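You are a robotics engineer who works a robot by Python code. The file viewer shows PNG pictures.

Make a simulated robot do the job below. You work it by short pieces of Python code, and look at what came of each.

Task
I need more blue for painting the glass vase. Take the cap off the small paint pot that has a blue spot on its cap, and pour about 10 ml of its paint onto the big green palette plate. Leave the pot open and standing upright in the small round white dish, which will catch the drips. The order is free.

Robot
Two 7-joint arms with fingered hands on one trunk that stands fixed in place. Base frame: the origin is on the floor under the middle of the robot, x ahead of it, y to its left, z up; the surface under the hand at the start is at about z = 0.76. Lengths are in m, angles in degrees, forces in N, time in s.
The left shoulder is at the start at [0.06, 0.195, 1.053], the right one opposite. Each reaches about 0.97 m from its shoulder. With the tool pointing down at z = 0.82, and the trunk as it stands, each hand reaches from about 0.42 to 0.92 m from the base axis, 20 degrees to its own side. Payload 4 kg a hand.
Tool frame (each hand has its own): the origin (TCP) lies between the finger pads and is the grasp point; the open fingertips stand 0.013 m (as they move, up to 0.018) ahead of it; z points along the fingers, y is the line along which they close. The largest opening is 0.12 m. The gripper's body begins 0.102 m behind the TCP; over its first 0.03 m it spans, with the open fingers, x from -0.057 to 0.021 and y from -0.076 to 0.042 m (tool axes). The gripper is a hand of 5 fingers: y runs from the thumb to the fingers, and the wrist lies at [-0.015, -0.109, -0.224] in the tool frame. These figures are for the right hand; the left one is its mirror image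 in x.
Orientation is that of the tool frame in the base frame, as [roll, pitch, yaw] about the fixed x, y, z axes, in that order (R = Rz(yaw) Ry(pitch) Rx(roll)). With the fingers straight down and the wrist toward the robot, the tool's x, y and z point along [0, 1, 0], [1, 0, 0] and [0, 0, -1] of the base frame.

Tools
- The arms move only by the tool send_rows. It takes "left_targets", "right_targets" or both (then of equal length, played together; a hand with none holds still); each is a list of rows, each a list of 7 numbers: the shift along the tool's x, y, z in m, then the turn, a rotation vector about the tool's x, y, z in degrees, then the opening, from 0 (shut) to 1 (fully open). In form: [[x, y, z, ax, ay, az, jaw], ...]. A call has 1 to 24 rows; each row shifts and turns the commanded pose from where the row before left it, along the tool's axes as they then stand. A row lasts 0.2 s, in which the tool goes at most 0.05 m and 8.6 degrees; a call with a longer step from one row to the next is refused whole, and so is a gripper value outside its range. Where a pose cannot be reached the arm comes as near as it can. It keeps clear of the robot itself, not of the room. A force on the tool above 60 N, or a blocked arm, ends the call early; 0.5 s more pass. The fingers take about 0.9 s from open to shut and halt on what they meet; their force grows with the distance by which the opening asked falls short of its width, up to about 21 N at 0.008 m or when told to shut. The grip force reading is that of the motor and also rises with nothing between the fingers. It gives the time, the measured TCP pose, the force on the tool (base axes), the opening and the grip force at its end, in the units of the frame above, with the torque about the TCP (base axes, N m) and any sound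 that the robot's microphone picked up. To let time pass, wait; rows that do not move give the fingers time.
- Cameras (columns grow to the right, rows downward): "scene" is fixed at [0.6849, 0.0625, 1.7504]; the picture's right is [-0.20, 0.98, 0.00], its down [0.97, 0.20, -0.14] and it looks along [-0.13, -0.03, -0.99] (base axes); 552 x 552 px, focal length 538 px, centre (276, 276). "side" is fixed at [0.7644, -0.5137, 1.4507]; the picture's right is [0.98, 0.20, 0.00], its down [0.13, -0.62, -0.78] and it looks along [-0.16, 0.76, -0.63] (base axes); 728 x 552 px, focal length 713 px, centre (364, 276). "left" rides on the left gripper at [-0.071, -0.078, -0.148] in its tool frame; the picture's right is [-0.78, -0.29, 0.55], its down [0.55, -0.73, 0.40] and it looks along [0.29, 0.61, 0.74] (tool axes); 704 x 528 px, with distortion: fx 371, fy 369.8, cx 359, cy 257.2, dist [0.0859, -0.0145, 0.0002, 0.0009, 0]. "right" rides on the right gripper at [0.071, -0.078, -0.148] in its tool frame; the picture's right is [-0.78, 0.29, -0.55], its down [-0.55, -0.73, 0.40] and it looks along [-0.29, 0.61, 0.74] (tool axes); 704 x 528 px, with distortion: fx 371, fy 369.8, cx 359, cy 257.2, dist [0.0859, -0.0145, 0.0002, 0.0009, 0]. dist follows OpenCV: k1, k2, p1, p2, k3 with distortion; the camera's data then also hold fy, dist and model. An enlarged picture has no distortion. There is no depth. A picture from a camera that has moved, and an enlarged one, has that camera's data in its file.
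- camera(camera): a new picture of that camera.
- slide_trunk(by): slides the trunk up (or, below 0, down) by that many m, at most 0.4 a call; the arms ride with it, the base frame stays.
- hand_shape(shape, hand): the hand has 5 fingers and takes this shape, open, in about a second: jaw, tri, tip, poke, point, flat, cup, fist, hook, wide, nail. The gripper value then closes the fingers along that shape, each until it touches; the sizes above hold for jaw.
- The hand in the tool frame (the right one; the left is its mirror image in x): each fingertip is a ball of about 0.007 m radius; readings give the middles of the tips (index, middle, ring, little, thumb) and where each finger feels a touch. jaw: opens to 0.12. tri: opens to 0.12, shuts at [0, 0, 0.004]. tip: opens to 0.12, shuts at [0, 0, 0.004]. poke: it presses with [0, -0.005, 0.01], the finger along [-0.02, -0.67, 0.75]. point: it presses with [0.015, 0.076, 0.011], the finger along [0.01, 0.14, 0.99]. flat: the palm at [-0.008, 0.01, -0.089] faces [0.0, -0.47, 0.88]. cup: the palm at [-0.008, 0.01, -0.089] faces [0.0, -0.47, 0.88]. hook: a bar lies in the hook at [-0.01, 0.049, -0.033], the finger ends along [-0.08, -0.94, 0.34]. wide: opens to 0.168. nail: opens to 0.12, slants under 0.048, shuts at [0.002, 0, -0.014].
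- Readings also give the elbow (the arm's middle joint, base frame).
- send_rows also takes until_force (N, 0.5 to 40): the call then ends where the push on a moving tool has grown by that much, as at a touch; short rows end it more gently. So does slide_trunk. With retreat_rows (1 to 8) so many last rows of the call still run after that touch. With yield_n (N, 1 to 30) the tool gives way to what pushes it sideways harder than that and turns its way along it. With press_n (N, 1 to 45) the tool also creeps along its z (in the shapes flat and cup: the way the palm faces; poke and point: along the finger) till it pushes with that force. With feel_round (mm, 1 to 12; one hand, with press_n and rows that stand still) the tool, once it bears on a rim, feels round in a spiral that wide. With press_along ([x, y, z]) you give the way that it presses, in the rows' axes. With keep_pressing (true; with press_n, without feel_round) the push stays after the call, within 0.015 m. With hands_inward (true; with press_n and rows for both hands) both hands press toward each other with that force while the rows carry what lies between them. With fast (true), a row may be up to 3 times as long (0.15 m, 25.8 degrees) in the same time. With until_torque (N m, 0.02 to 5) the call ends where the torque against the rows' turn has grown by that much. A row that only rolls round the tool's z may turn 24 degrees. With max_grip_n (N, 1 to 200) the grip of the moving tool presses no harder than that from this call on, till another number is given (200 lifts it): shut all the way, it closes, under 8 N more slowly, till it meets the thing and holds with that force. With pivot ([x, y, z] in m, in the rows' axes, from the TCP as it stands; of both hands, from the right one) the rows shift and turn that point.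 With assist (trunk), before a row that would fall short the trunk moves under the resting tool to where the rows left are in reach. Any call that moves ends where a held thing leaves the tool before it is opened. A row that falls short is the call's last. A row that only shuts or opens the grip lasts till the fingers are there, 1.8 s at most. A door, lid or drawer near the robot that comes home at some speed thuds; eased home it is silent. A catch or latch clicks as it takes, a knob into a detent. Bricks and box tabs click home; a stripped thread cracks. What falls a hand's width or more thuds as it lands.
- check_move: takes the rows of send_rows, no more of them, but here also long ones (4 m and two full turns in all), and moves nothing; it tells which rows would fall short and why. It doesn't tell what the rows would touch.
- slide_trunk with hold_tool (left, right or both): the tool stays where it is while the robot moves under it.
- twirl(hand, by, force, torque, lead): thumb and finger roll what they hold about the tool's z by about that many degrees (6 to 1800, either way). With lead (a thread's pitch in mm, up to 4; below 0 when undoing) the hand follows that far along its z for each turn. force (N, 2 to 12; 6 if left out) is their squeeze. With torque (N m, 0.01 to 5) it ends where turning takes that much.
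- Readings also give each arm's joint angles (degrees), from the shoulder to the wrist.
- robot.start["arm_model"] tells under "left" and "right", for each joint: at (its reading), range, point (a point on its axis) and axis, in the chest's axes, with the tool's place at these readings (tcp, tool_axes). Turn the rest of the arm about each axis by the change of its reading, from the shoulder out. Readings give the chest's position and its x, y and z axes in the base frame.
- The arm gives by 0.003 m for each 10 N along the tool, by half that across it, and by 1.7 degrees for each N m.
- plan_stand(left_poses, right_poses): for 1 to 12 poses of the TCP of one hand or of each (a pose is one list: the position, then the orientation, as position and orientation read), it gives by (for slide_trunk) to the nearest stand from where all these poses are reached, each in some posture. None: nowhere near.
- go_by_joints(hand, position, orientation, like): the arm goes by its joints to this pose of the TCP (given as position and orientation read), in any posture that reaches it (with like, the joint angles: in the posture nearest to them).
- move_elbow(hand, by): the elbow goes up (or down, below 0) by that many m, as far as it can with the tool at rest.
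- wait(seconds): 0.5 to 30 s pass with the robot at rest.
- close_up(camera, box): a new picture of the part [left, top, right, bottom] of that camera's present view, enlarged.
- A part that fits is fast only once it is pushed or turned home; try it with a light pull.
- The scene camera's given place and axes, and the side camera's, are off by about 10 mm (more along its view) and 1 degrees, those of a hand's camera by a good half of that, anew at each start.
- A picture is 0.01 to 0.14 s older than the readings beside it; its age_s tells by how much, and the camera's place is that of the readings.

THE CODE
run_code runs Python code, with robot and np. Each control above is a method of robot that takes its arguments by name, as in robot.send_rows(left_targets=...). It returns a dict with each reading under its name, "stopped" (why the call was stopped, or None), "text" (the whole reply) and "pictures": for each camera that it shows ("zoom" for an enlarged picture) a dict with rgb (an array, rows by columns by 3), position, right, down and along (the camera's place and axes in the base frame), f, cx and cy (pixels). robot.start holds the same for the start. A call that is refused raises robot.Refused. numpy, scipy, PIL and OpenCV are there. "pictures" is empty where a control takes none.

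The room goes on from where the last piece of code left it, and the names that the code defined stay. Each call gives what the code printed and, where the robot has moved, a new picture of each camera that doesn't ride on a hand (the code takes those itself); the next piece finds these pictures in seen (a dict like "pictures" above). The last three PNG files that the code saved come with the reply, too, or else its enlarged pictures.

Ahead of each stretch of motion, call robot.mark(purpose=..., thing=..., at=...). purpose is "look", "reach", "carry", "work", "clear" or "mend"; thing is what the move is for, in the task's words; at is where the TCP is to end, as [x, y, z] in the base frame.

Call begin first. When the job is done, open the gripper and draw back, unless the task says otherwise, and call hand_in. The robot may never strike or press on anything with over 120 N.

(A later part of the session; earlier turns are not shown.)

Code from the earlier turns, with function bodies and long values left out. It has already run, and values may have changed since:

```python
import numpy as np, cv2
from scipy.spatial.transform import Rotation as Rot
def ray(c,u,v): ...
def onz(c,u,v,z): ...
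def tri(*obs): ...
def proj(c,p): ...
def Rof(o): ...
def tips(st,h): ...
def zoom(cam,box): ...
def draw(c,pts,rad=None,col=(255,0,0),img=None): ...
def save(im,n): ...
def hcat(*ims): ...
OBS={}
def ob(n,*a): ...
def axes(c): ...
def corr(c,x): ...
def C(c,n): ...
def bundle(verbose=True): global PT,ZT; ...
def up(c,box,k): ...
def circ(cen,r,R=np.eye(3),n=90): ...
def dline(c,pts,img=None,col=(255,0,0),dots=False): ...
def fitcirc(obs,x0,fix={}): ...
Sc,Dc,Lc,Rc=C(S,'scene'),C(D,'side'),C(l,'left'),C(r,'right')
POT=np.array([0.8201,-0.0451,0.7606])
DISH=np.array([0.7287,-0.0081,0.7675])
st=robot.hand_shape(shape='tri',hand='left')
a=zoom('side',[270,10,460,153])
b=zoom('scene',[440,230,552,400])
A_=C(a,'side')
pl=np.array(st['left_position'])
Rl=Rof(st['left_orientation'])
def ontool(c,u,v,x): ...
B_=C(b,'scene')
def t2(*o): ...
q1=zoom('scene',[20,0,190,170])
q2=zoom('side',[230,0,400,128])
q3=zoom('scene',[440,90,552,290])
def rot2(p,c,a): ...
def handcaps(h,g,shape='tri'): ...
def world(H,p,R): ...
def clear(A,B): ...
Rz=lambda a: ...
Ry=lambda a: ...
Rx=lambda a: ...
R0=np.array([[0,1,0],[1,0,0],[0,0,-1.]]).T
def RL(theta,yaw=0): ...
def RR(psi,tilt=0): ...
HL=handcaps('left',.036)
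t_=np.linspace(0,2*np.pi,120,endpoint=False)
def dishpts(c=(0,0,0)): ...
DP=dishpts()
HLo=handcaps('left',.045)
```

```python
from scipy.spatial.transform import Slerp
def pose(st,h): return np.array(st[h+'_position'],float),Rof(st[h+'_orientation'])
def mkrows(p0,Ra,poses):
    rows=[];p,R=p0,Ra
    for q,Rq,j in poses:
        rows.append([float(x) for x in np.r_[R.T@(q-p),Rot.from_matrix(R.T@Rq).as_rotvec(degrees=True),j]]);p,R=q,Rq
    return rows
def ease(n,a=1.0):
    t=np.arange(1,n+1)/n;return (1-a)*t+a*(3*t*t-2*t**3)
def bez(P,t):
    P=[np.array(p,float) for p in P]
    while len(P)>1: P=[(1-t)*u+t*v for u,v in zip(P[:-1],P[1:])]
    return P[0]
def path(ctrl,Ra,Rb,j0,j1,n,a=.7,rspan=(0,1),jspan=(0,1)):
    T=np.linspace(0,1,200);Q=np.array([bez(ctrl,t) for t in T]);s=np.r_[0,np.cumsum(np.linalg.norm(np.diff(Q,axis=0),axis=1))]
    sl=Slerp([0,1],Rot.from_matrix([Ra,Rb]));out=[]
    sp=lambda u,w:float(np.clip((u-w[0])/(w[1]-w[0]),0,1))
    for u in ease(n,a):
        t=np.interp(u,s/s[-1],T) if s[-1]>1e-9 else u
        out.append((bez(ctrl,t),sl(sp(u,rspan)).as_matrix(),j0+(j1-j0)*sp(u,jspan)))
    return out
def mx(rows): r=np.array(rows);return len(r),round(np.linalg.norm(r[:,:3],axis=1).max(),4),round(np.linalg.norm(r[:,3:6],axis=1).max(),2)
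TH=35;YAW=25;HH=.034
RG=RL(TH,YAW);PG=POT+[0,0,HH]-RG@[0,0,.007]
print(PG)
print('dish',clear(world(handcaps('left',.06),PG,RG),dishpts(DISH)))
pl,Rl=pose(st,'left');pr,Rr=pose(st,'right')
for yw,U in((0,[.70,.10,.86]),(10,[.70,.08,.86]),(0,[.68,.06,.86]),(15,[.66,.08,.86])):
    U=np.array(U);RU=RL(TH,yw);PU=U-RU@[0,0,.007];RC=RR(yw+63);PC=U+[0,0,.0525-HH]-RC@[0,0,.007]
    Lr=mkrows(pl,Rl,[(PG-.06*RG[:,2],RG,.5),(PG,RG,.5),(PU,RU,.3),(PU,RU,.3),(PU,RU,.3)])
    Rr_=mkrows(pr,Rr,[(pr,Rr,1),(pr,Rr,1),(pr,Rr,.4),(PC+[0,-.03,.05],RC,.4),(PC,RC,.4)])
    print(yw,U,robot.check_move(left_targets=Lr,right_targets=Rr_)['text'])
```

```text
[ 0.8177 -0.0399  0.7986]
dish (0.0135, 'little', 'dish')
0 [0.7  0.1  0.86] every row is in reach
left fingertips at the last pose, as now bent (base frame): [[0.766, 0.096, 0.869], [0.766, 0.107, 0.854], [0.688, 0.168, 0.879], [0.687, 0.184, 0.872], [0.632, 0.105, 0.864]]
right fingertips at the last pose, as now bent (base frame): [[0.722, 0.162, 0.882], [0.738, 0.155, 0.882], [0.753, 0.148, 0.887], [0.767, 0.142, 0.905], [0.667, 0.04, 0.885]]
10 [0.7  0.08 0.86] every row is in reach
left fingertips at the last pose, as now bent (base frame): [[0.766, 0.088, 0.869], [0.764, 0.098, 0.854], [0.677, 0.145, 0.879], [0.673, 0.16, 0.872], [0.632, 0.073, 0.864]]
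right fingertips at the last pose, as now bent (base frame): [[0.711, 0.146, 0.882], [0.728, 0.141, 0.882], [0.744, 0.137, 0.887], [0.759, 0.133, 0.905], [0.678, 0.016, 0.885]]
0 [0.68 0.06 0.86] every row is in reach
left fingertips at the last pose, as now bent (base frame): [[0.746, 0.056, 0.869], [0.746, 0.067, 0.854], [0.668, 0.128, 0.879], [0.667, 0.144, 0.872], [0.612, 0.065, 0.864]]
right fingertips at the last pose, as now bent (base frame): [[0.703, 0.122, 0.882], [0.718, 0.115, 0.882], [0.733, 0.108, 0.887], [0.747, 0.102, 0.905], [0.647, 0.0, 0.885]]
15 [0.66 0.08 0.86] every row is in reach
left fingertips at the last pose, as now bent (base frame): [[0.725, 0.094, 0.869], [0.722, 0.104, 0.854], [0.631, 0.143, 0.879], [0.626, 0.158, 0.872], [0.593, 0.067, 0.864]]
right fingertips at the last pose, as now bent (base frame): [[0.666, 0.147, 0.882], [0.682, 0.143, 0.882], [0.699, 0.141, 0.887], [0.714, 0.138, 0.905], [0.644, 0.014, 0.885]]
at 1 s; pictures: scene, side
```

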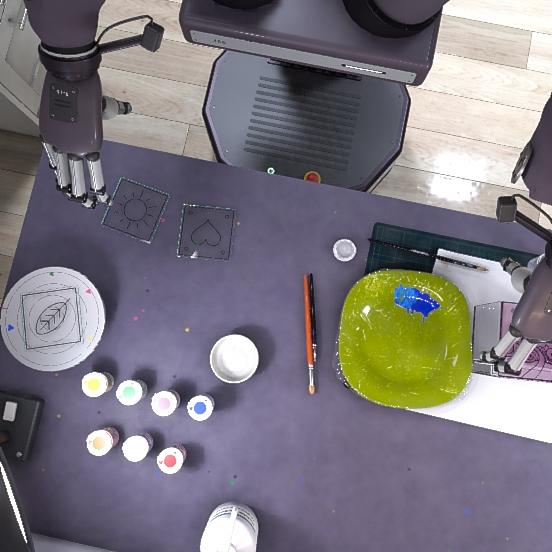

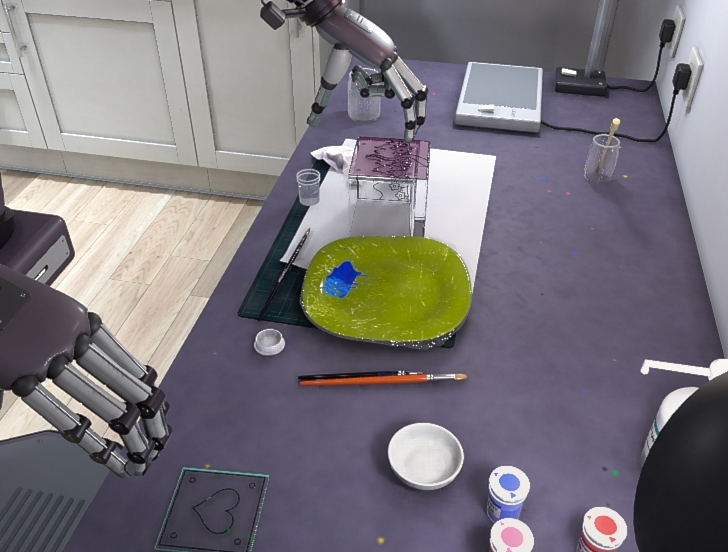

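```python
for yw in (0,15,25):
    seq=[(PG,RG,.5),(np.array([.70,.09,.86]),RL(TH,yw),.3),(np.array([.65,.28,.85]),RL(TH+40,yw),.3),(np.array([.65,.28,.83]),RL(TH+60,yw),.3),(np.array([.65,.28,.83]),RL(TH+80,yw),.3),(np.array([.68,.15,.87]),RL(TH,yw),.3),(DISH+[0,0,.04],RL(TH,yw),.3)]
    print(yw,robot.check_move(left_targets=mkrows(pl,Rl,seq))['text'].split('\n')[0])
PRE=PG-.055*RG[:,2]
ps=path([pl,pl+[.07,-.12,-.02],PRE-.10*RG[:,2],PRE],Rl,RG,1,.5,14,a=.7,rspan=(0,.9),jspan=(0,.8))
rows=mkrows(pl,Rl,ps);print(mx(rows))
def boxpts(lo,hi,d=.01):
    g=np.stack(np.meshgrid(*[np.linspace(a_,b_,max(2,int((b_-a_)/d)+1)) for a_,b_ in zip(lo,hi)]),-1).reshape(-1,3);return g,np.zeros(len(g)),['box']*len(g)
VASE=boxpts([.545,.395,.86],[.67,.53,.888]);PUMP=boxpts([.925,.01,.76],[1.06,.1,.935],.015)
for p,R,j in ps:
    W=world(handcaps('left',j*.12),p,R);print(p,clear(W,VASE)[:2],clear(W,PUMP)[0],clear(W,dishpts(DISH))[0])
print(robot.check_move(left_targets=rows)['text'].split('\n')[0])
```

```text
0 every row is in reach
15 every row is in reach
25 every row is in reach
(14, np.float64(0.0432), np.float64(6.39))
[0.5844 0.3416 0.9913] (0.0988, 'middle') 0.3566 0.3573
[0.5959 0.3226 0.9871] (0.104, 'middle') 0.3376 0.3393
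[0.611  0.2983 0.9806] (0.1137, 'middle') 0.3127 0.3157
[0.6292 0.2698 0.9716] (0.1299, 'middle') 0.2836 0.2878
[0.6495 0.2385 0.9602] (0.1355, 'little') 0.252 0.2569
[0.6713 0.2054 0.9467] (0.1449, 'little') 0.2196 0.2243
[0.6936 0.1717 0.9314] (0.1589, 'palm') 0.1887 0.1866
[0.7156 0.1384 0.9149] (0.167, 'palm') 0.1605 0.1457
[0.7364 0.1064 0.8979] (0.1791, 'palm') 0.1347 0.1093
[0.7554 0.0768 0.8808] (0.1882, 'wrist') 0.1148 0.0806
[0.7715 0.0504 0.8646] (0.1929, 'wrist') 0.1001 0.0616
[0.7844 0.0284 0.85  ] (0.2031, 'wrist') 0.0881 0.0489
[0.7934 0.0115 0.8381] (0.2159, 'wrist') 0.079 0.0364
[0.7986 0.0009 0.8302] (0.2244, 'wrist') 0.0738 0.0279
every row is in reach
at 1 s; pictures: scene, side
```

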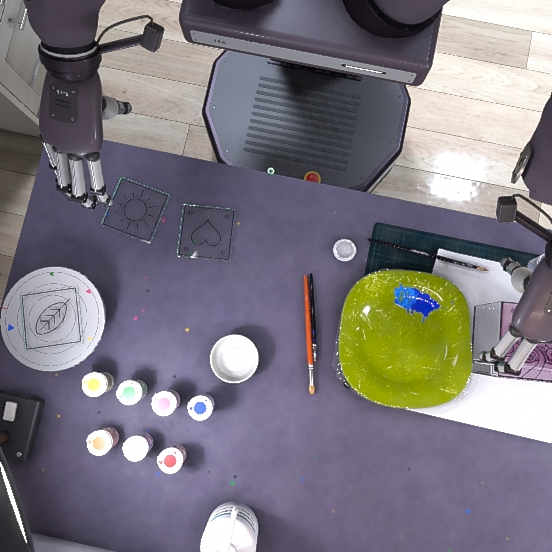

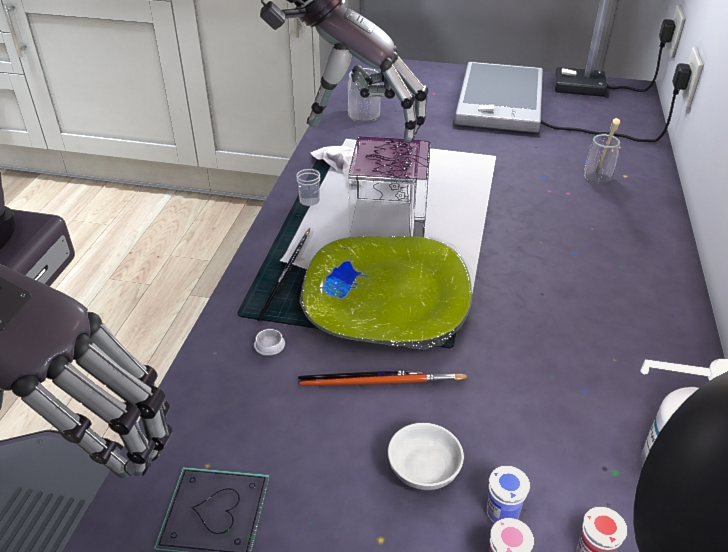

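```python
def show(st,h):
    print({k.replace(h+'_',''):st[k] for k in st if k.startswith(h+'_')},'stopped',st['stopped'],'t',st['time'])
robot.mark(purpose='reach',thing='small paint pot with the blue spot',at=[float(x) for x in PG])
st=robot.send_rows(left_targets=rows);print(st['text'])
CMD={'left':(PRE,RG),'right':(pr,Rr)}
p,R=pose(st,'left');print(p-PRE,Rot.from_matrix(RG.T@R).as_rotvec(degrees=True))
l2=robot.camera(camera='left')['pictures']['left']
u,v=proj(C(l2,'left'),POT+[0,0,.035])[0];print(u,v)
m1=zoom('left',[u-120,v-90,u+120,v+90]);m2=zoom('side',[400,350,640,532]);m3=zoom('scene',[170,320,300,450])
T=tips(st,'left')
def ovl(c,cen,R=np.eye(3),img=None,cap=True):
    for h_,r_ in ((0.0005,.0176),(.0445,.0198))+(((.0541,.0205),) if cap else ((.0517,.019),)):
        img=dline(c,circ(cen+R@[0,0,h_],r_,R,60),img,dots=True)
    return img
save(l2['rgb'],'a.png');save(ovl(C(m1,'left'),POT,img=draw(C(m1,'left'),T,.007)),'b.png');save(hcat(draw(C(m2,'side'),T,.007),draw(C(m3,'scene'),T,.007)),'c.png')
```

```text
time: 4.9
left_position: [0.7986, -0.0005, 0.8284]
left_orientation: [179.8, 54.9, 114.8]
left_contact_force: [1.1, 0.3, -0.6]
left_wrist_torque: [-0.03, 0.0, 0.02]
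left_finger_gap: 0.0592
left_gripper_force: 0.0
left_shape: tri
left_fingertips: [[-0.0081, 0.0369, 0.0054], [0.0087, 0.0371, 0.0049], [0.0239, -0.0106, -0.066], [0.0365, -0.0107, -0.0729], [0.0004, -0.0382, 0.0038]]
left_joint angles: [-9.4, 59.3, -0.1, 86.9, -4.0, -23.3, 47.6]
left_elbow: [0.3781, 0.1935, 1.2095]
right_position: [0.4767, -0.2143, 1.0281]
right_orientation: [-179.9, -0.1, 89.9]
right_contact_force: [0.1, -0.2, -0.1]
right_wrist_torque: [0.03, 0.02, -0.02]
right_finger_gap: 0.1197
right_gripper_force: 0.0
right_shape: jaw
right_fingertips: [[0.0064, 0.0673, 0.0056], [-0.0108, 0.0671, 0.0045], [-0.0281, 0.068, 0.0004], [-0.0434, 0.0683, -0.0185], [-0.0005, -0.0672, 0.002]]
right_joint angles: [5.1, -10.2, 17.3, 139.3, -54.1, 25.8, 50.9]
right_elbow: [0.0318, -0.3014, 1.3901]
left joints allow a turn about the tool's z of: [120.0, -110.0]
trunk travel left (down, up): [-0.475, 0.115]
chest position: [0.0013, -0.0006, 1.0533]
chest axes: [[1.0, 0.0, -0.0019], [0.0, 1.0, 0.0004], [0.0019, -0.0004, 1.0]]
[-0.     -0.0014 -0.0018] [-0.0363  0.0998  0.115 ]
423.08889469183634 363.35461945642044
at 5 s; pictures: scene, side, a.png, b.png, c.png
```

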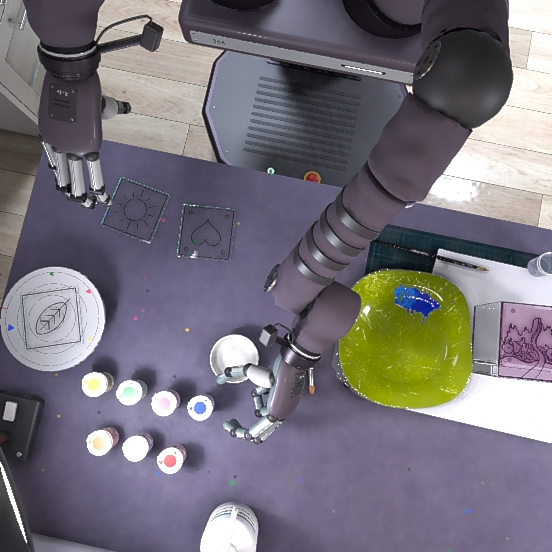

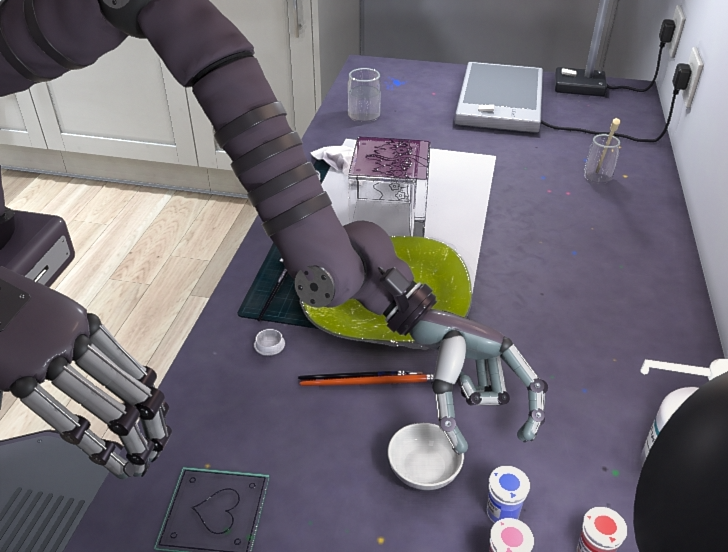

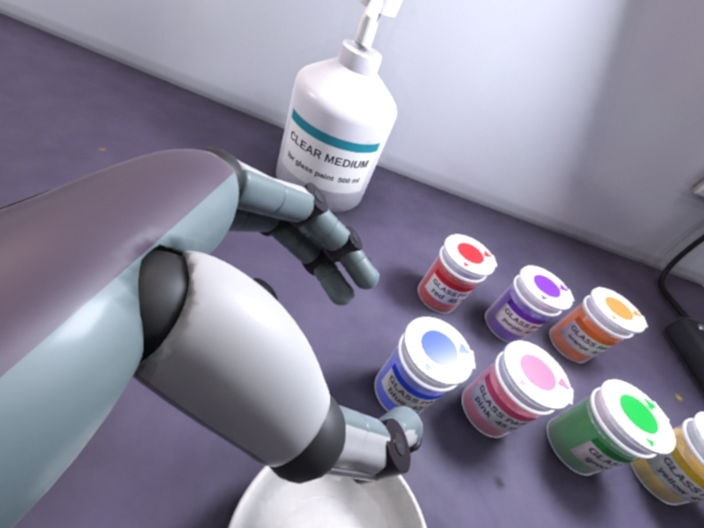

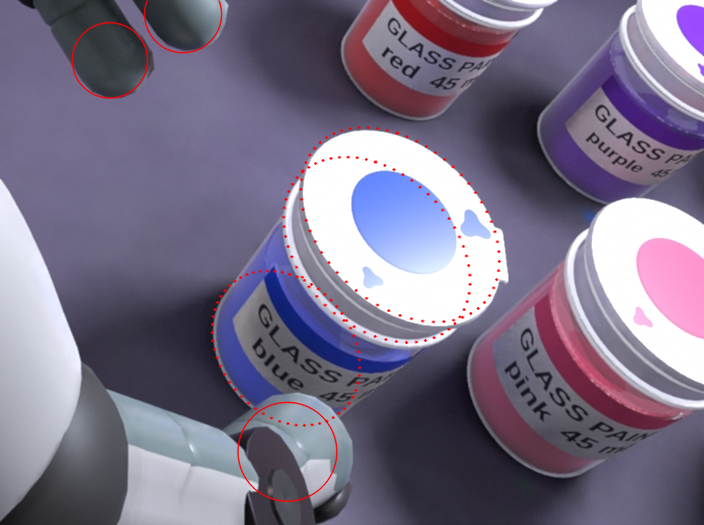

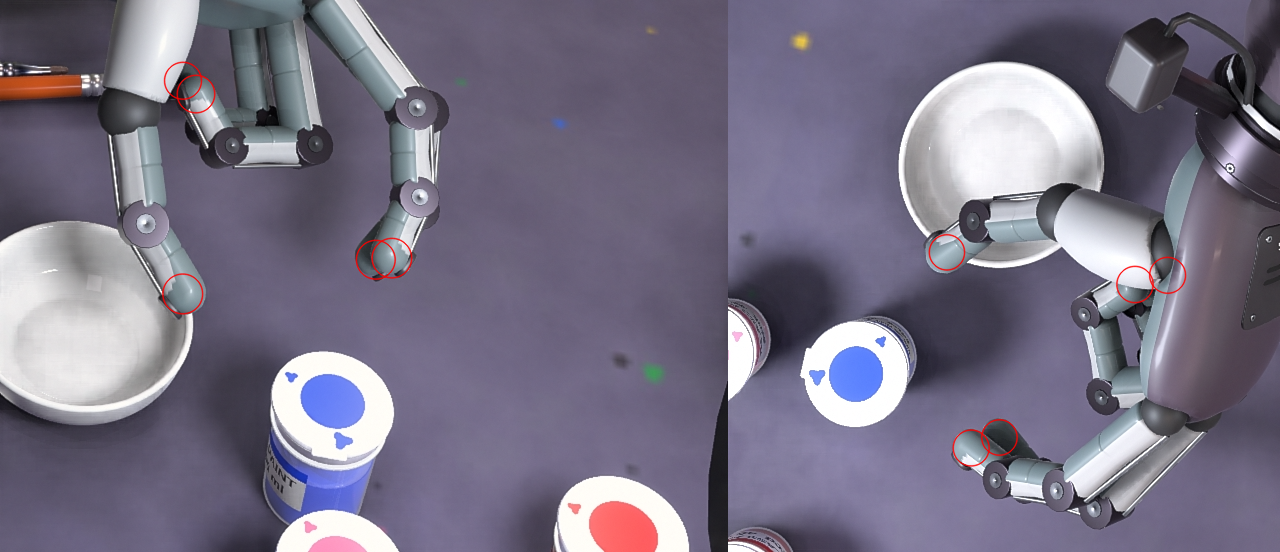

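```python
pl,Rl=pose(st,'left');M2,M3=C(m2,'side'),C(m3,'scene')
for n,(a1,a2) in dict(iPIP=((417,106),(1058-728,491)),iDIP=((420,197),(996-728,481)),tIP=((146,223),(974-728,219)),tMCP=((130,108),(1053-728,210)),rPIP=((315,145),(1102-728,397)),rDIP=((232,145),(1085-728,314))).items(): print(n,t2((M2,*a1),(M3,*a2)))
print('mPIP',ontool(M3,1097-728,514,0.0),'mDIP',ontool(M2,422,215,0.002))
OBS['c_blue'].append(('left',m1,404,222,1.5))
n1=zoom('left',[400,200,704,500]);save(n1['rgb'],'a.png')
```

```text
iPIP (array([-0.0208,  0.0549, -0.0441]), [0.0001, 0.0001])
iDIP (array([-0.0184,  0.0488, -0.013 ]), [0.0001, 0.0001])
tIP (array([-0.0091, -0.0485, -0.022 ]), [0.0004, 0.0004])
tMCP (array([-0.0101, -0.0457, -0.062 ]), [0.0003, 0.0003])
rPIP (array([ 0.0222,  0.0296, -0.0395]), [0.0001, 0.0001])
rDIP (array([ 0.0168, -0.0034, -0.0446]), [0.0, 0.0])
mPIP [ 0.      0.0692 -0.0427] mDIP [ 0.002   0.0558 -0.0072]
at 5 s; pictures: a.png
```

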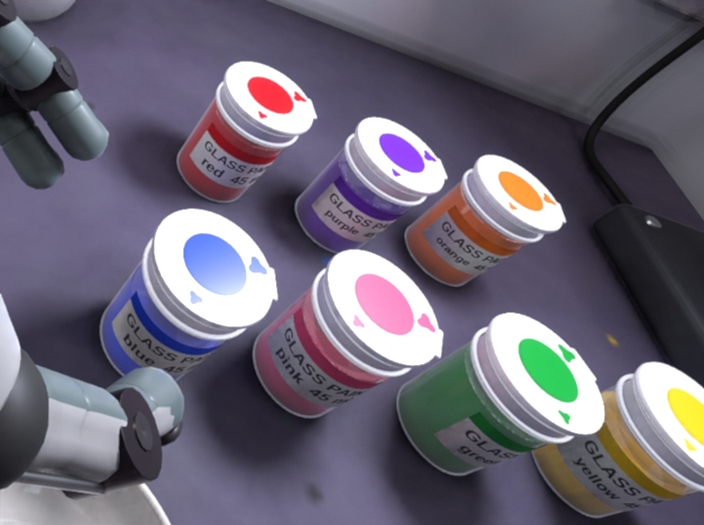

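```python
PG=POT+[0,0,.034]-RG@[0,0.0,.0047]
ps=path([pl,PG],Rl,RG,.5,.45,5,a=.9)
st=robot.send_rows(left_targets=mkrows(pl,Rl,ps));show(st,'left')
p,R=pose(st,'left');print('err',p-PG,tips(st,'left')-POT)
if np.linalg.norm(p-PG)<.002 and not st['stopped']:
    st=robot.send_rows(left_targets=[[0,0,0,0,0,0,.36],[0,0,0,0,0,0,.0]]);print(st['text'])
p,R=pose(st,'left');T=tips(st,'left');print(T-POT)
u,v=proj(C(robot.camera(camera='left')['pictures']['left'],'left'),POT+[0,0,.035])[0]
m1=zoom('left',[u-120,v-90,u+120,v+90]);m2=zoom('side',[440,430,601,552]);m3=zoom('scene',[150,355,260,465])
save(ovl(C(m1,'left'),POT),'a.png');save(hcat(ovl(C(m2,'side'),POT),ovl(C(m3,'scene'),POT)),'b.png')
```

```text
{'position': [0.8186, -0.0388, 0.7993], 'orientation': [179.8, 54.9, 114.8], 'contact_force': [-0.3, -0.2, -0.2], 'wrist_torque': [0.0, 0.0, 0.02], 'finger_gap': 0.0541, 'gripper_force': 0.0, 'shape': 'tri', 'fingertips': [[-0.0083, 0.0342, 0.0054], [0.0088, 0.0338, 0.0054], [0.0238, -0.0102, -0.0649], [0.037, -0.0111, -0.0749], [0.0, -0.0353, 0.0042]], 'joint angles': [-12.5, 67.4, -1.5, 77.4, -0.5, -21.8, 46.9], 'elbow': [0.3927, 0.1604, 1.1725]} stopped None t 6.4
err [0.0001 0.0028 0.002 ] [[ 0.0334  0.0124  0.0425]
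 [ 0.0289  0.0212  0.0285]
 [-0.039   0.0625  0.0565]
 [-0.0464  0.0764  0.0515]
 [-0.032  -0.0117  0.0362]]
[[ 0.0334  0.0124  0.0425]
 [ 0.0289  0.0212  0.0285]
 [-0.039   0.0625  0.0565]
 [-0.0464  0.0764  0.0515]
 [-0.032  -0.0117  0.0362]]
at 6 s; pictures: scene, side, a.png, b.png
```

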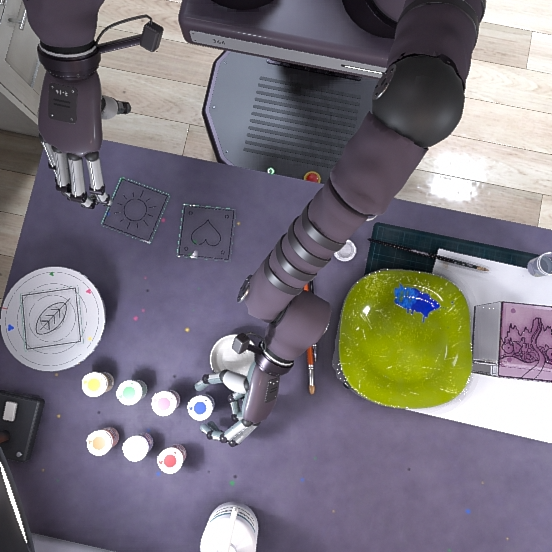

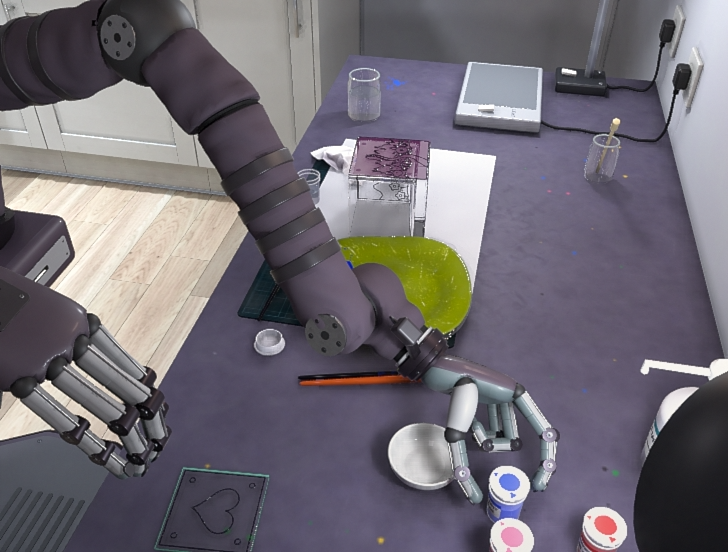

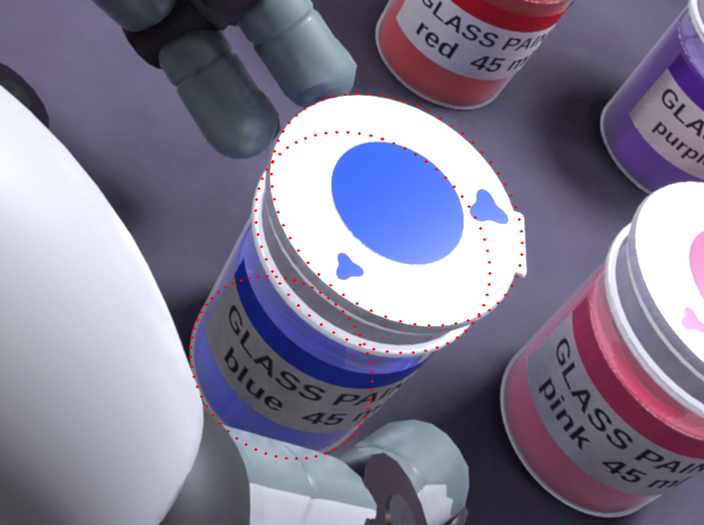

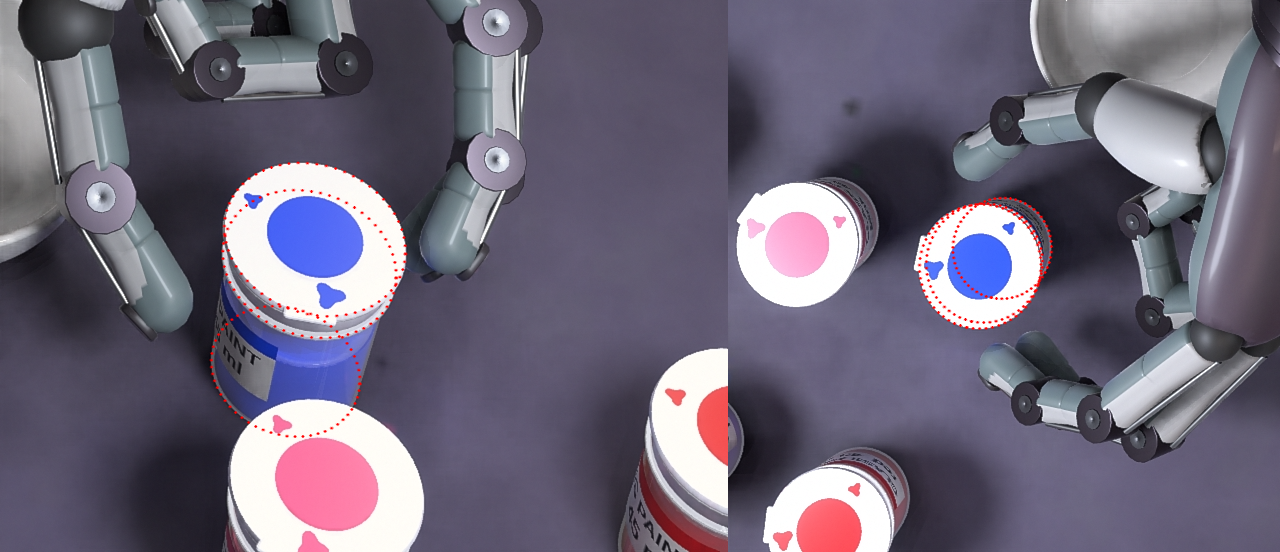

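```python
pl,Rl=pose(st,'left');d=Rl.T@(PG-pl)
st=robot.send_rows(left_targets=[[*map(float,d),0,0,0,.42],[0,0,0,0,0,0,.38],[0,0,0,0,0,0,0]]);print(st['text'])
p,R=pose(st,'left');T=tips(st,'left');print(p-PG,T-POT)
m1=zoom('left',[u-120,v-90,u+120,v+90]);m2=zoom('side',[440,430,601,552]);m3=zoom('scene',[150,355,260,465])
save(ovl(C(m1,'left'),POT),'a.png');save(hcat(ovl(C(m2,'side'),POT),ovl(C(m3,'scene'),POT)),'b.png')
```

```text
time: 8.3
left_position: [0.8171, -0.0427, 0.7972]
left_orientation: [179.8, 54.9, 114.8]
left_contact_force: [0.5, 0.2, 0.1]
left_mean force: [-0.14, -0.14, -0.22]
left_wrist_torque: [-0.01, -0.02, 0.0]
left_finger_gap: 0.0315
left_gripper_force: 21.1
left_shape: tri
left_fingertips: [[-0.0088, 0.0232, 0.004], [0.0095, 0.0221, 0.004], [0.0244, -0.0102, -0.0698], [0.0373, -0.0103, -0.0777], [0.0001, -0.023, 0.0028]]
left_touch: [[-0.0091, 0.0191, 0.0028], [0.0078, 0.017, 0.0053], -, -, [-0.0011, -0.0177, 0.0037]]
left_joint angles: [-13.0, 67.8, -1.8, 77.1, 0.0, -22.0, 46.8]
left_elbow: [0.3922, 0.1573, 1.1734]
right_position: [0.4767, -0.2144, 1.028]
right_orientation: [-179.9, -0.2, 89.9]
right_contact_force: [1.2, -0.2, -0.3]
right_mean force: [-0.22, -0.12, -0.08]
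right_wrist_torque: [0.02, 0.0, 0.0]
right_finger_gap: 0.1197
right_gripper_force: 0.1
right_shape: jaw
right_fingertips: [[0.0064, 0.0673, 0.0056], [-0.0108, 0.0671, 0.0045], [-0.0281, 0.068, 0.0004], [-0.0434, 0.0683, -0.0185], [-0.0005, -0.0672, 0.002]]
right_joint angles: [5.1, -10.2, 17.4, 139.3, -54.1, 25.8, 50.9]
right_elbow: [0.0318, -0.3014, 1.3901]
left joints allow a turn about the tool's z of: [100.0, -90.0]
trunk travel left (down, up): [-0.475, 0.115]
chest position: [0.0014, -0.0008, 1.0533]
chest axes: [[1.0, 0.0, -0.002], [0.0, 1.0, 0.0005], [0.002, -0.0005, 1.0]]
[-0.0014 -0.0011 -0.0001] [[ 0.0215  0.0046  0.0415]
 [ 0.0161  0.0137  0.0266]
 [-0.0423  0.0626  0.0568]
 [-0.0482  0.0751  0.0507]
 [-0.0229 -0.0093  0.0349]]
at 8 s; pictures: scene, side, a.png, b.png
```

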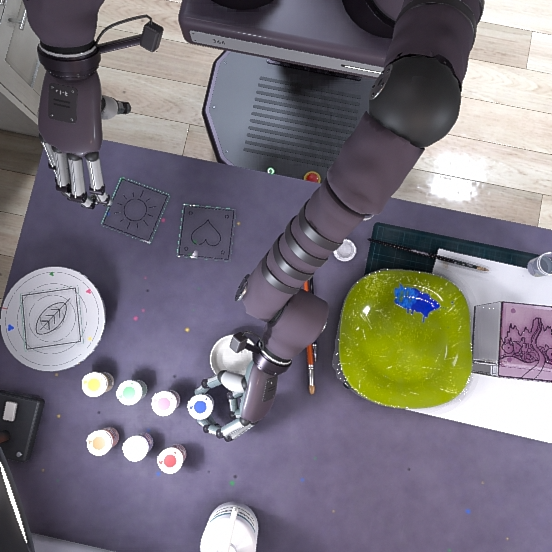

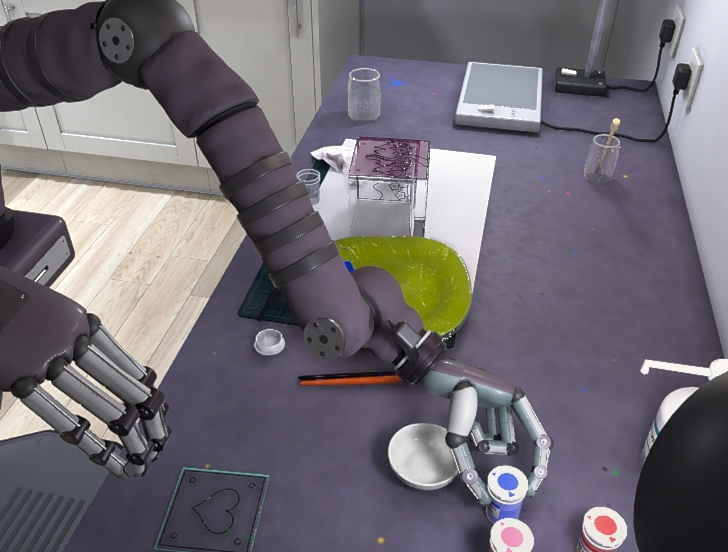

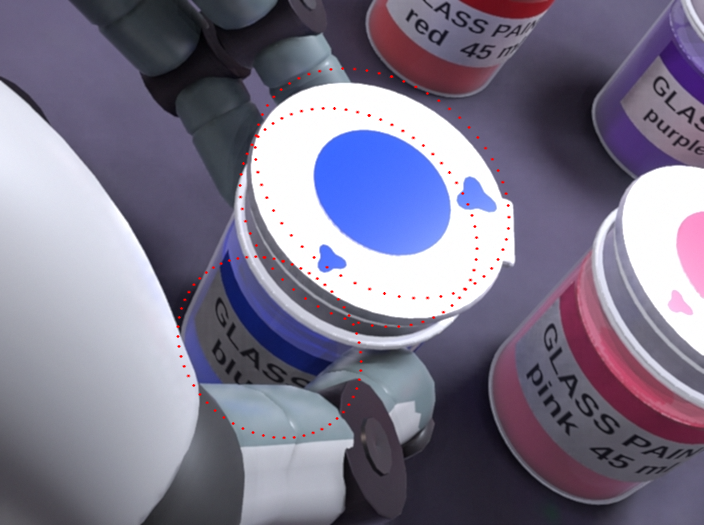

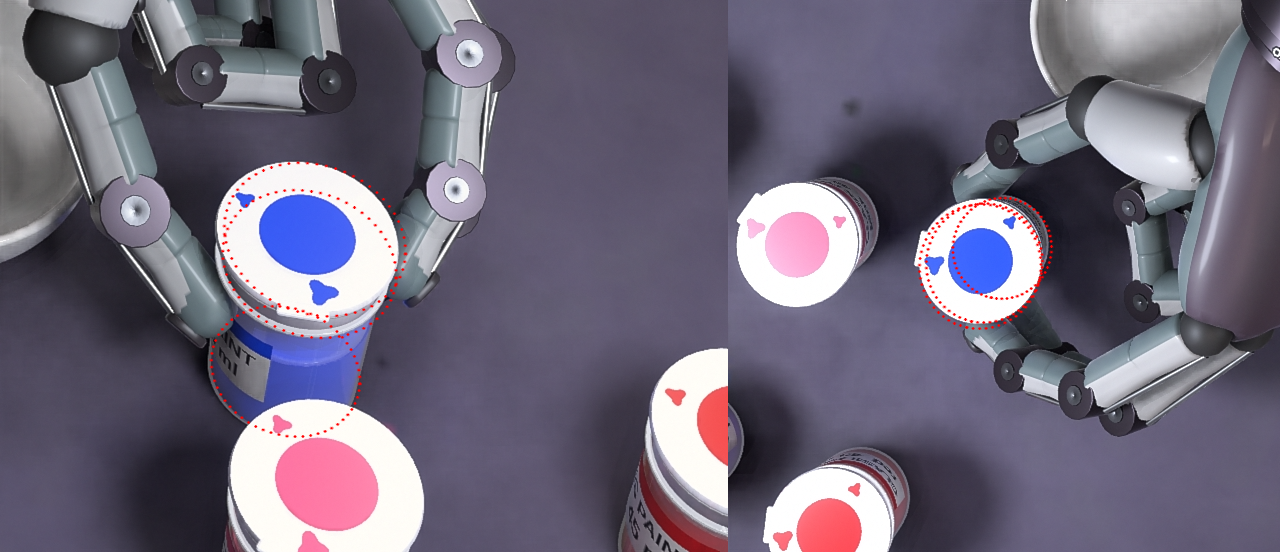

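```python
STG=st;pg_,Rg_=pose(st,'left')
robot.mark(purpose='reach',thing='cap of the blue paint pot',at=[0.70,0.09,0.875])
st=robot.hand_shape(shape='tip',hand='right');show(st,'right')
a=zoom('side',[0,280,240,500]);c=robot.camera(camera='right')['pictures']['right']
save(draw(C(a,'side'),tips(st,'right'),.007),'a.png');save(draw(C(c,'right'),tips(st,'right'),.007),'b.png')
```

```text
{'position': [0.4766, -0.2144, 1.0281], 'orientation': [-179.9, -0.1, 89.9], 'contact_force': [-0.6, 0.6, 0.2], 'wrist_torque': [-0.01, 0.0, -0.01], 'finger_gap': 0.1198, 'gripper_force': 0.1, 'shape': 'tip', 'fingertips': [[0.0004, 0.0677, 0.0041], [-0.0089, -0.006, -0.0496], [-0.0242, -0.0104, -0.0611], [-0.038, -0.0112, -0.0681], [0.0001, -0.067, 0.0006]], 'joint angles': [5.1, -10.2, 17.4, 139.4, -54.2, 25.8, 51.0], 'elbow': [0.0318, -0.3014, 1.3901]} stopped None t 9.2
at 9 s; pictures: scene, side, a.png, b.png
```

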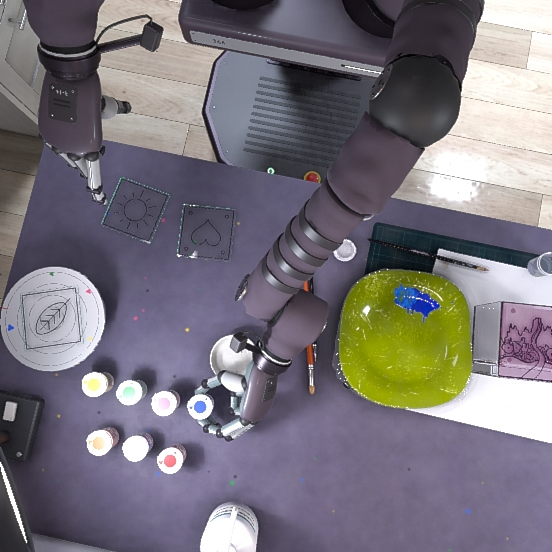

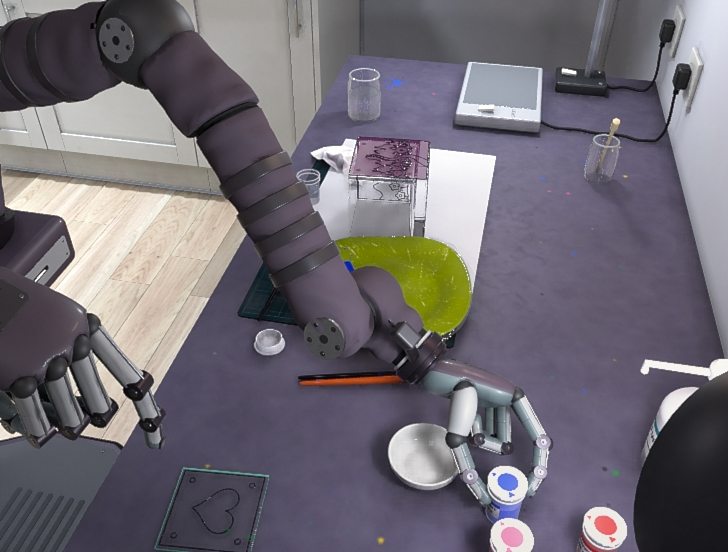

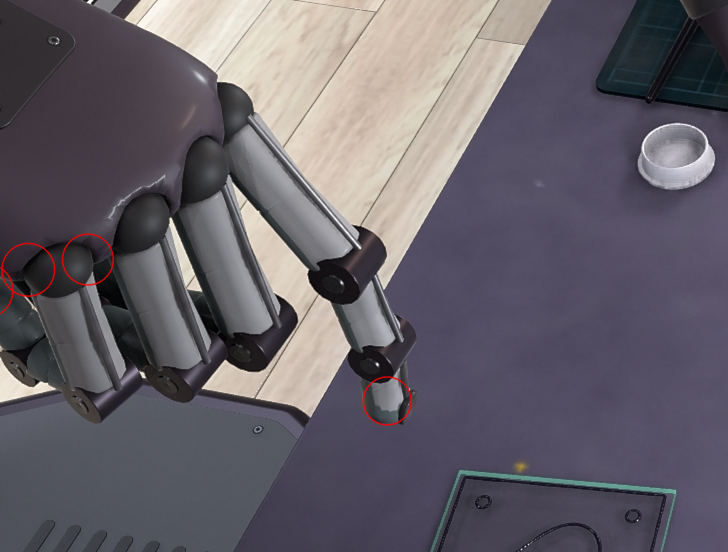

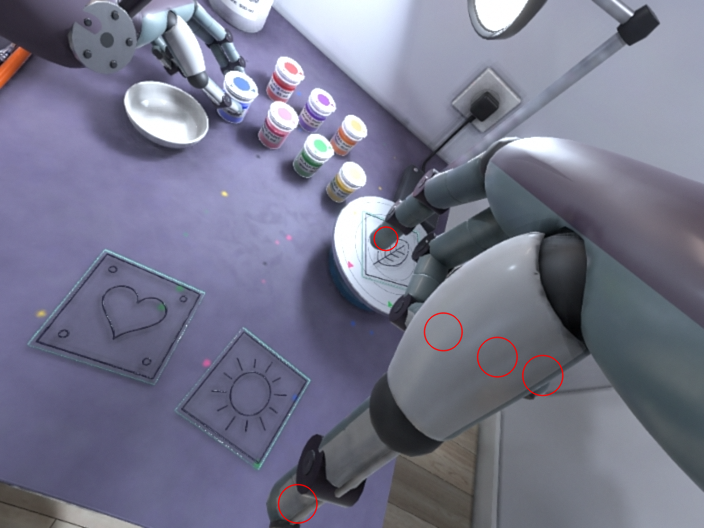

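```python
pl,Rl=pose(st,'left');M1,M2,M3=C(m1,'left'),C(m2,'side'),C(m3,'scene')
for n,(a1,a2) in dict(iPIP=((469,53),(1075-728,396)),iDIP=((456,189),(1008-728,372)),tIP=((134,210),(1002-728,146)),tMCP=((68,45),(1087-728,105)),rPIP=((329,83),(1138-728,300)),rDIP=((202,73),(1128-728,206))).items(): print(n,t2((M2,*a1),(M3,*a2)))
print('cap centre',tri((M1,382.5,192.5),(M2,307,234.5),(M3,980.5-728,260.5)))
A_=C(a,'side');pl,Rl=pose(st,'right')
for n,(u_,v_,x) in dict(iPIP=(335,285,-.002),iDIP=(370,363,-.006),mPIP=(247,351,-.018),rPIP=(168,383,-.034),lPIP=(85,403,-.05)).items(): print(n,ontool(A_,u_,v_,x))
def spheres(chains,mirror=False):
    Pn=[];Rn=[];Nn=[]
    for n,pts,rad in chains:
        pts=np.array(pts,float)
        for p,q,r0,r1 in zip(pts[:-1],pts[1:],rad[:-1],rad[1:]):
            for t in np.linspace(0,1,max(2,int(np.linalg.norm(q-p)/(0.4*min(r0,r1)))+1)): Pn.append(p+(q-p)*t);Rn.append(r0+(r1-r0)*t);Nn.append(n)
    Pn=np.array(Pn)
    if mirror: Pn[:,0]*=-1
    return Pn,np.array(Rn),Nn
FR=[.011,.0105,.009,.007]
BODY=[('palm',[[x,.024,-.11],[x*.8+.003,-.035,-.15]],[.02,.025]) for x in(-.005,.017,.039)]+[('wrist',[[.015,-.055,-.157],[.015,-.075,-.18],[.015,-.109,-.224]],[.036,.04,.05]),('cam',[[-.074,-.084,-.16],[-.077,-.089,-.172]],[.019,.019]),('cam',[[-.075,-.087,-.168],[-.015,-.07,-.17]],[.008,.008]),('cam',[[-.078,-.1,-.19],[-.03,-.085,-.19]],[.006,.006])]
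def HLm(e=0):
    return spheres(BODY+[('index',[[-.014,.035,-.096],[-.012,.048+e*.5,-.042],[-.010,.038+e*.8,-.012],[-.0088,.0232+e,.004]],FR),('middle',[[.006,.042,-.099],[.008,.061+e*.5,-.042],[.009,.043+e*.8,-.009],[.0095,.0221+e,.004]],FR),
     ('thumb',[[-.006,-.025,-.109],[-.002,-.043-e*.2,-.06],[-.001,-.037-e*.8,-.02],[0,-.023-e,.003]],[.016,.012,.009,.007]),('ring',[[.026,.038,-.099],[.028,.026,-.042],[.025,-.007,-.048],[.024,-.010,-.07]],FR),('little',[[.045,.03,-.103],[.042,.022,-.053],[.039,-.005,-.057],[.037,-.010,-.078]],FR)])
def HRm(g):
    e=(g-.06)/2
    return spheres(BODY+[('index',[[-.014,.035,-.096],[-.007,.055+e*.45,-.044],[-.003,.049+e*.8,-.013],[0,.037+e,.005]],FR),('middle',[[.006,.042,-.099],[.008,.042,-.039],[.009,.007,-.031],[.009,-.006,-.05]],FR),
     ('thumb',[[-.006,-.025,-.109],[-.002,-.0457-e*.2,-.062],[-.001,-.0485-e*.8,-.022],[0,-.038-e,.004]],[.016,.012,.009,.007]),('ring',[[.026,.038,-.099],[.025,.035,-.042],[.024,.001,-.041],[.0235,-.011,-.059]],FR),('little',[[.045,.03,-.103],[.042,.03,-.053],[.04,.003,-.051],[.039,-.012,-.0675]],FR)],True)
pl,Rl=pose(st,'left');capc=tri((M1,382.5,192.5),(M2,307,234.5),(M3,980.5-728,260.5))[0]
Lw=world(HLm(),pl,Rl)
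for tilt in(-20,-10,0,10):
    print(tilt,[(psi,)+clear(Lw,world(HRm(.052),capc+[0,0,-.002]-RR(psi+25,tilt)@[0,0,.0045],RR(psi+25,tilt))) for psi in range(50,85,5)])
```

```text
iPIP (array([-0.0196,  0.0476, -0.0406]), [0.0002, 0.0002])
iDIP (array([-0.0177,  0.0373, -0.0114]), [0.0002, 0.0002])
tIP (array([-0.0075, -0.0358, -0.0205]), [0.0004, 0.0004])
tMCP (array([-0.0054, -0.0428, -0.0597]), [0.0001, 0.0001])
rPIP (array([ 0.0213,  0.0263, -0.0395]), [0.0003, 0.0003])
rDIP (array([ 0.0174, -0.0057, -0.0476]), [0.0003, 0.0003])
cap centre (array([ 0.8181, -0.0451,  0.8142]), [0.0009, 0.0008, 0.0004])
iPIP [-0.002   0.0639 -0.0481]
iDIP [-0.006   0.0707 -0.0215]
mPIP [-0.018   0.0427 -0.0338]
rPIP [-0.034   0.0289 -0.0362]
lPIP [-0.05    0.0171 -0.0447]
-20 [(50, 0.0015, 'index', 'index'), (55, 0.0058, 'palm', 'index'), (60, 0.0072, 'palm', 'index'), (65, 0.0072, 'ring', 'index'), (70, 0.0056, 'thumb', 'index'), (75, 0.003, 'thumb', 'index'), (80, 0.0003, 'thumb', 'index')]
-10 [(50, -0.002, 'index', 'index'), (55, 0.0013, 'index', 'index'), (60, 0.0051, 'index', 'index'), (65, 0.0073, 'index', 'middle'), (70, 0.0073, 'ring', 'index'), (75, 0.0066, 'ring', 'index'), (80, 0.0062, 'ring', 'index')]
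0 [(50, -0.0046, 'index', 'index'), (55, -0.0023, 'index', 'index'), (60, 0.0006, 'index', 'index'), (65, 0.0034, 'index', 'middle'), (70, 0.0045, 'index', 'middle'), (75, 0.0047, 'index', 'ring'), (80, 0.0041, 'index', 'ring')]
10 [(50, -0.0068, 'index', 'index'), (55, -0.0051, 'index', 'index'), (60, -0.0032, 'index', 'index'), (65, -0.001, 'index', 'index'), (70, -0.0, 'index', 'middle'), (75, 0.0001, 'index', 'ring'), (80, -0.0015, 'index', 'ring')]
at 9 s; pictures: none, as the robot has not moved
```

```python
cap_t=Rl.T@(capc-pl);print(cap_t)
YU=10;RU=RL(TH,YU);CAPU=np.array([.70,.09,.872]);PU=CAPU-RU@cap_t
RC=RR(YU+68,-10);PC=CAPU+[0,0,-.002]-RC@[0,0,.0045]
Lw=world(HLm(),PU,RU)
for dv in([0,0,1],[0,-.3,1],[-.2,-.5,1],[0,-.7,1]):
    print(dv,[clear(Lw,world(HRm(.056),PC+np.array(dv)*s,RC))[0] for s in(0,.01,.02,.03,.04,.05,.07)])
PRC=PC+[0,-.02,.035]
pr,Rr=pose(st,'right');N=16
pL=path([pl,pl+[0,0,.07],PU+[.06,-.06,.015],PU],Rl,RU,0,0,N-4,a=.85,rspan=(.2,1));pL+= [pL[-1]]*4
pR=path([pr,pr+[.1,.05,0],PRC+[-.03,-.10,.06],PRC],Rr,RC,1,.46,N,a=.85,rspan=(0,.9),jspan=(0,.8))
rL=mkrows(pl,Rl,pL);rR=mkrows(pr,Rr,pR);print(mx(rL),mx(rR))
for (p,R,j),(q,Rq,jq) in zip(pL,pR):
    W=world(HLm(),p,R);bot=p+R@cap_t-[0,0,.054]
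    print(bot,q,clear(W,world(HRm(jq*.12),q,Rq)),clear(W,dishpts(DISH))[0])
print(robot.check_move(left_targets=rL,right_targets=rR)['text'].split('\n')[0])
```

```text
[-0.0153 -0.0001 -0.0076]
[0, 0, 1] [0.0065, 0.0081, 0.01, 0.0107, 0.0135, 0.0179, 0.0278]
[0, -0.3, 1] [0.0065, 0.011, 0.0128, 0.016, 0.0214, 0.0282, 0.0437]
[-0.2, -0.5, 1] [0.0065, 0.0135, 0.0182, 0.0242, 0.0319, 0.0405, 0.0558]
[0, -0.7, 1] [0.0065, 0.0135, 0.0169, 0.0228, 0.031, 0.0407, 0.0622]
(16, np.float64(0.0252), np.float64(2.2)) (16, np.float64(0.0347), np.float64(7.75))
[ 0.8179 -0.0449  0.7664] [ 0.4832 -0.211   1.028 ] (0.238, 'cam', 'index') 0.014
[ 0.8165 -0.043   0.7787] [ 0.4955 -0.2039  1.0274] (0.2209, 'cam', 'index') 0.0226
[ 0.8117 -0.0368  0.7944] [ 0.5122 -0.1929  1.0257] (0.1992, 'cam', 'index') 0.0359
[ 0.8018 -0.0245  0.8087] [ 0.5319 -0.178   1.0222] (0.1802, 'cam', 'index') 0.0485
[ 0.788  -0.0076  0.8184] [ 0.5533 -0.1593  1.0169] (0.1633, 'cam', 'index') 0.0555
[0.7721 0.0113 0.8235] [ 0.5751 -0.1374  1.0095] (0.1487, 'cam', 'index') 0.059
[0.7556 0.0304 0.8253] [ 0.5966 -0.1131  1.0004] (0.1361, 'cam', 'index') 0.0598
[0.7397 0.0483 0.8248] [ 0.617  -0.0871  0.9897] (0.1263, 'cam', 'index') 0.0618
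[0.7252 0.064  0.8231] [ 0.6357 -0.0604  0.9778] (0.1186, 'cam', 'index') 0.0655
[0.7131 0.0767 0.821 ] [ 0.6523 -0.0338  0.9653] (0.1102, 'thumb', 'index') 0.0704
[0.7044 0.0856 0.8191] [ 0.6665 -0.0083  0.9527] (0.0931, 'thumb', 'index') 0.075
[0.7   0.09  0.818] [0.678  0.0151 0.9405] (0.0755, 'thumb', 'index') 0.0776
[0.7   0.09  0.818] [0.687  0.0356 0.9294] (0.0581, 'thumb', 'index') 0.0776
[0.7   0.09  0.818] [0.6933 0.0522 0.92  ] (0.0427, 'index', 'index') 0.0776
[0.7   0.09  0.818] [0.6973 0.064  0.9131] (0.031, 'index', 'index') 0.0776
[0.7   0.09  0.818] [0.6992 0.0702 0.9094] (0.0249, 'index', 'index') 0.0776
every row is in reach
at 9 s; pictures: scene, side
```

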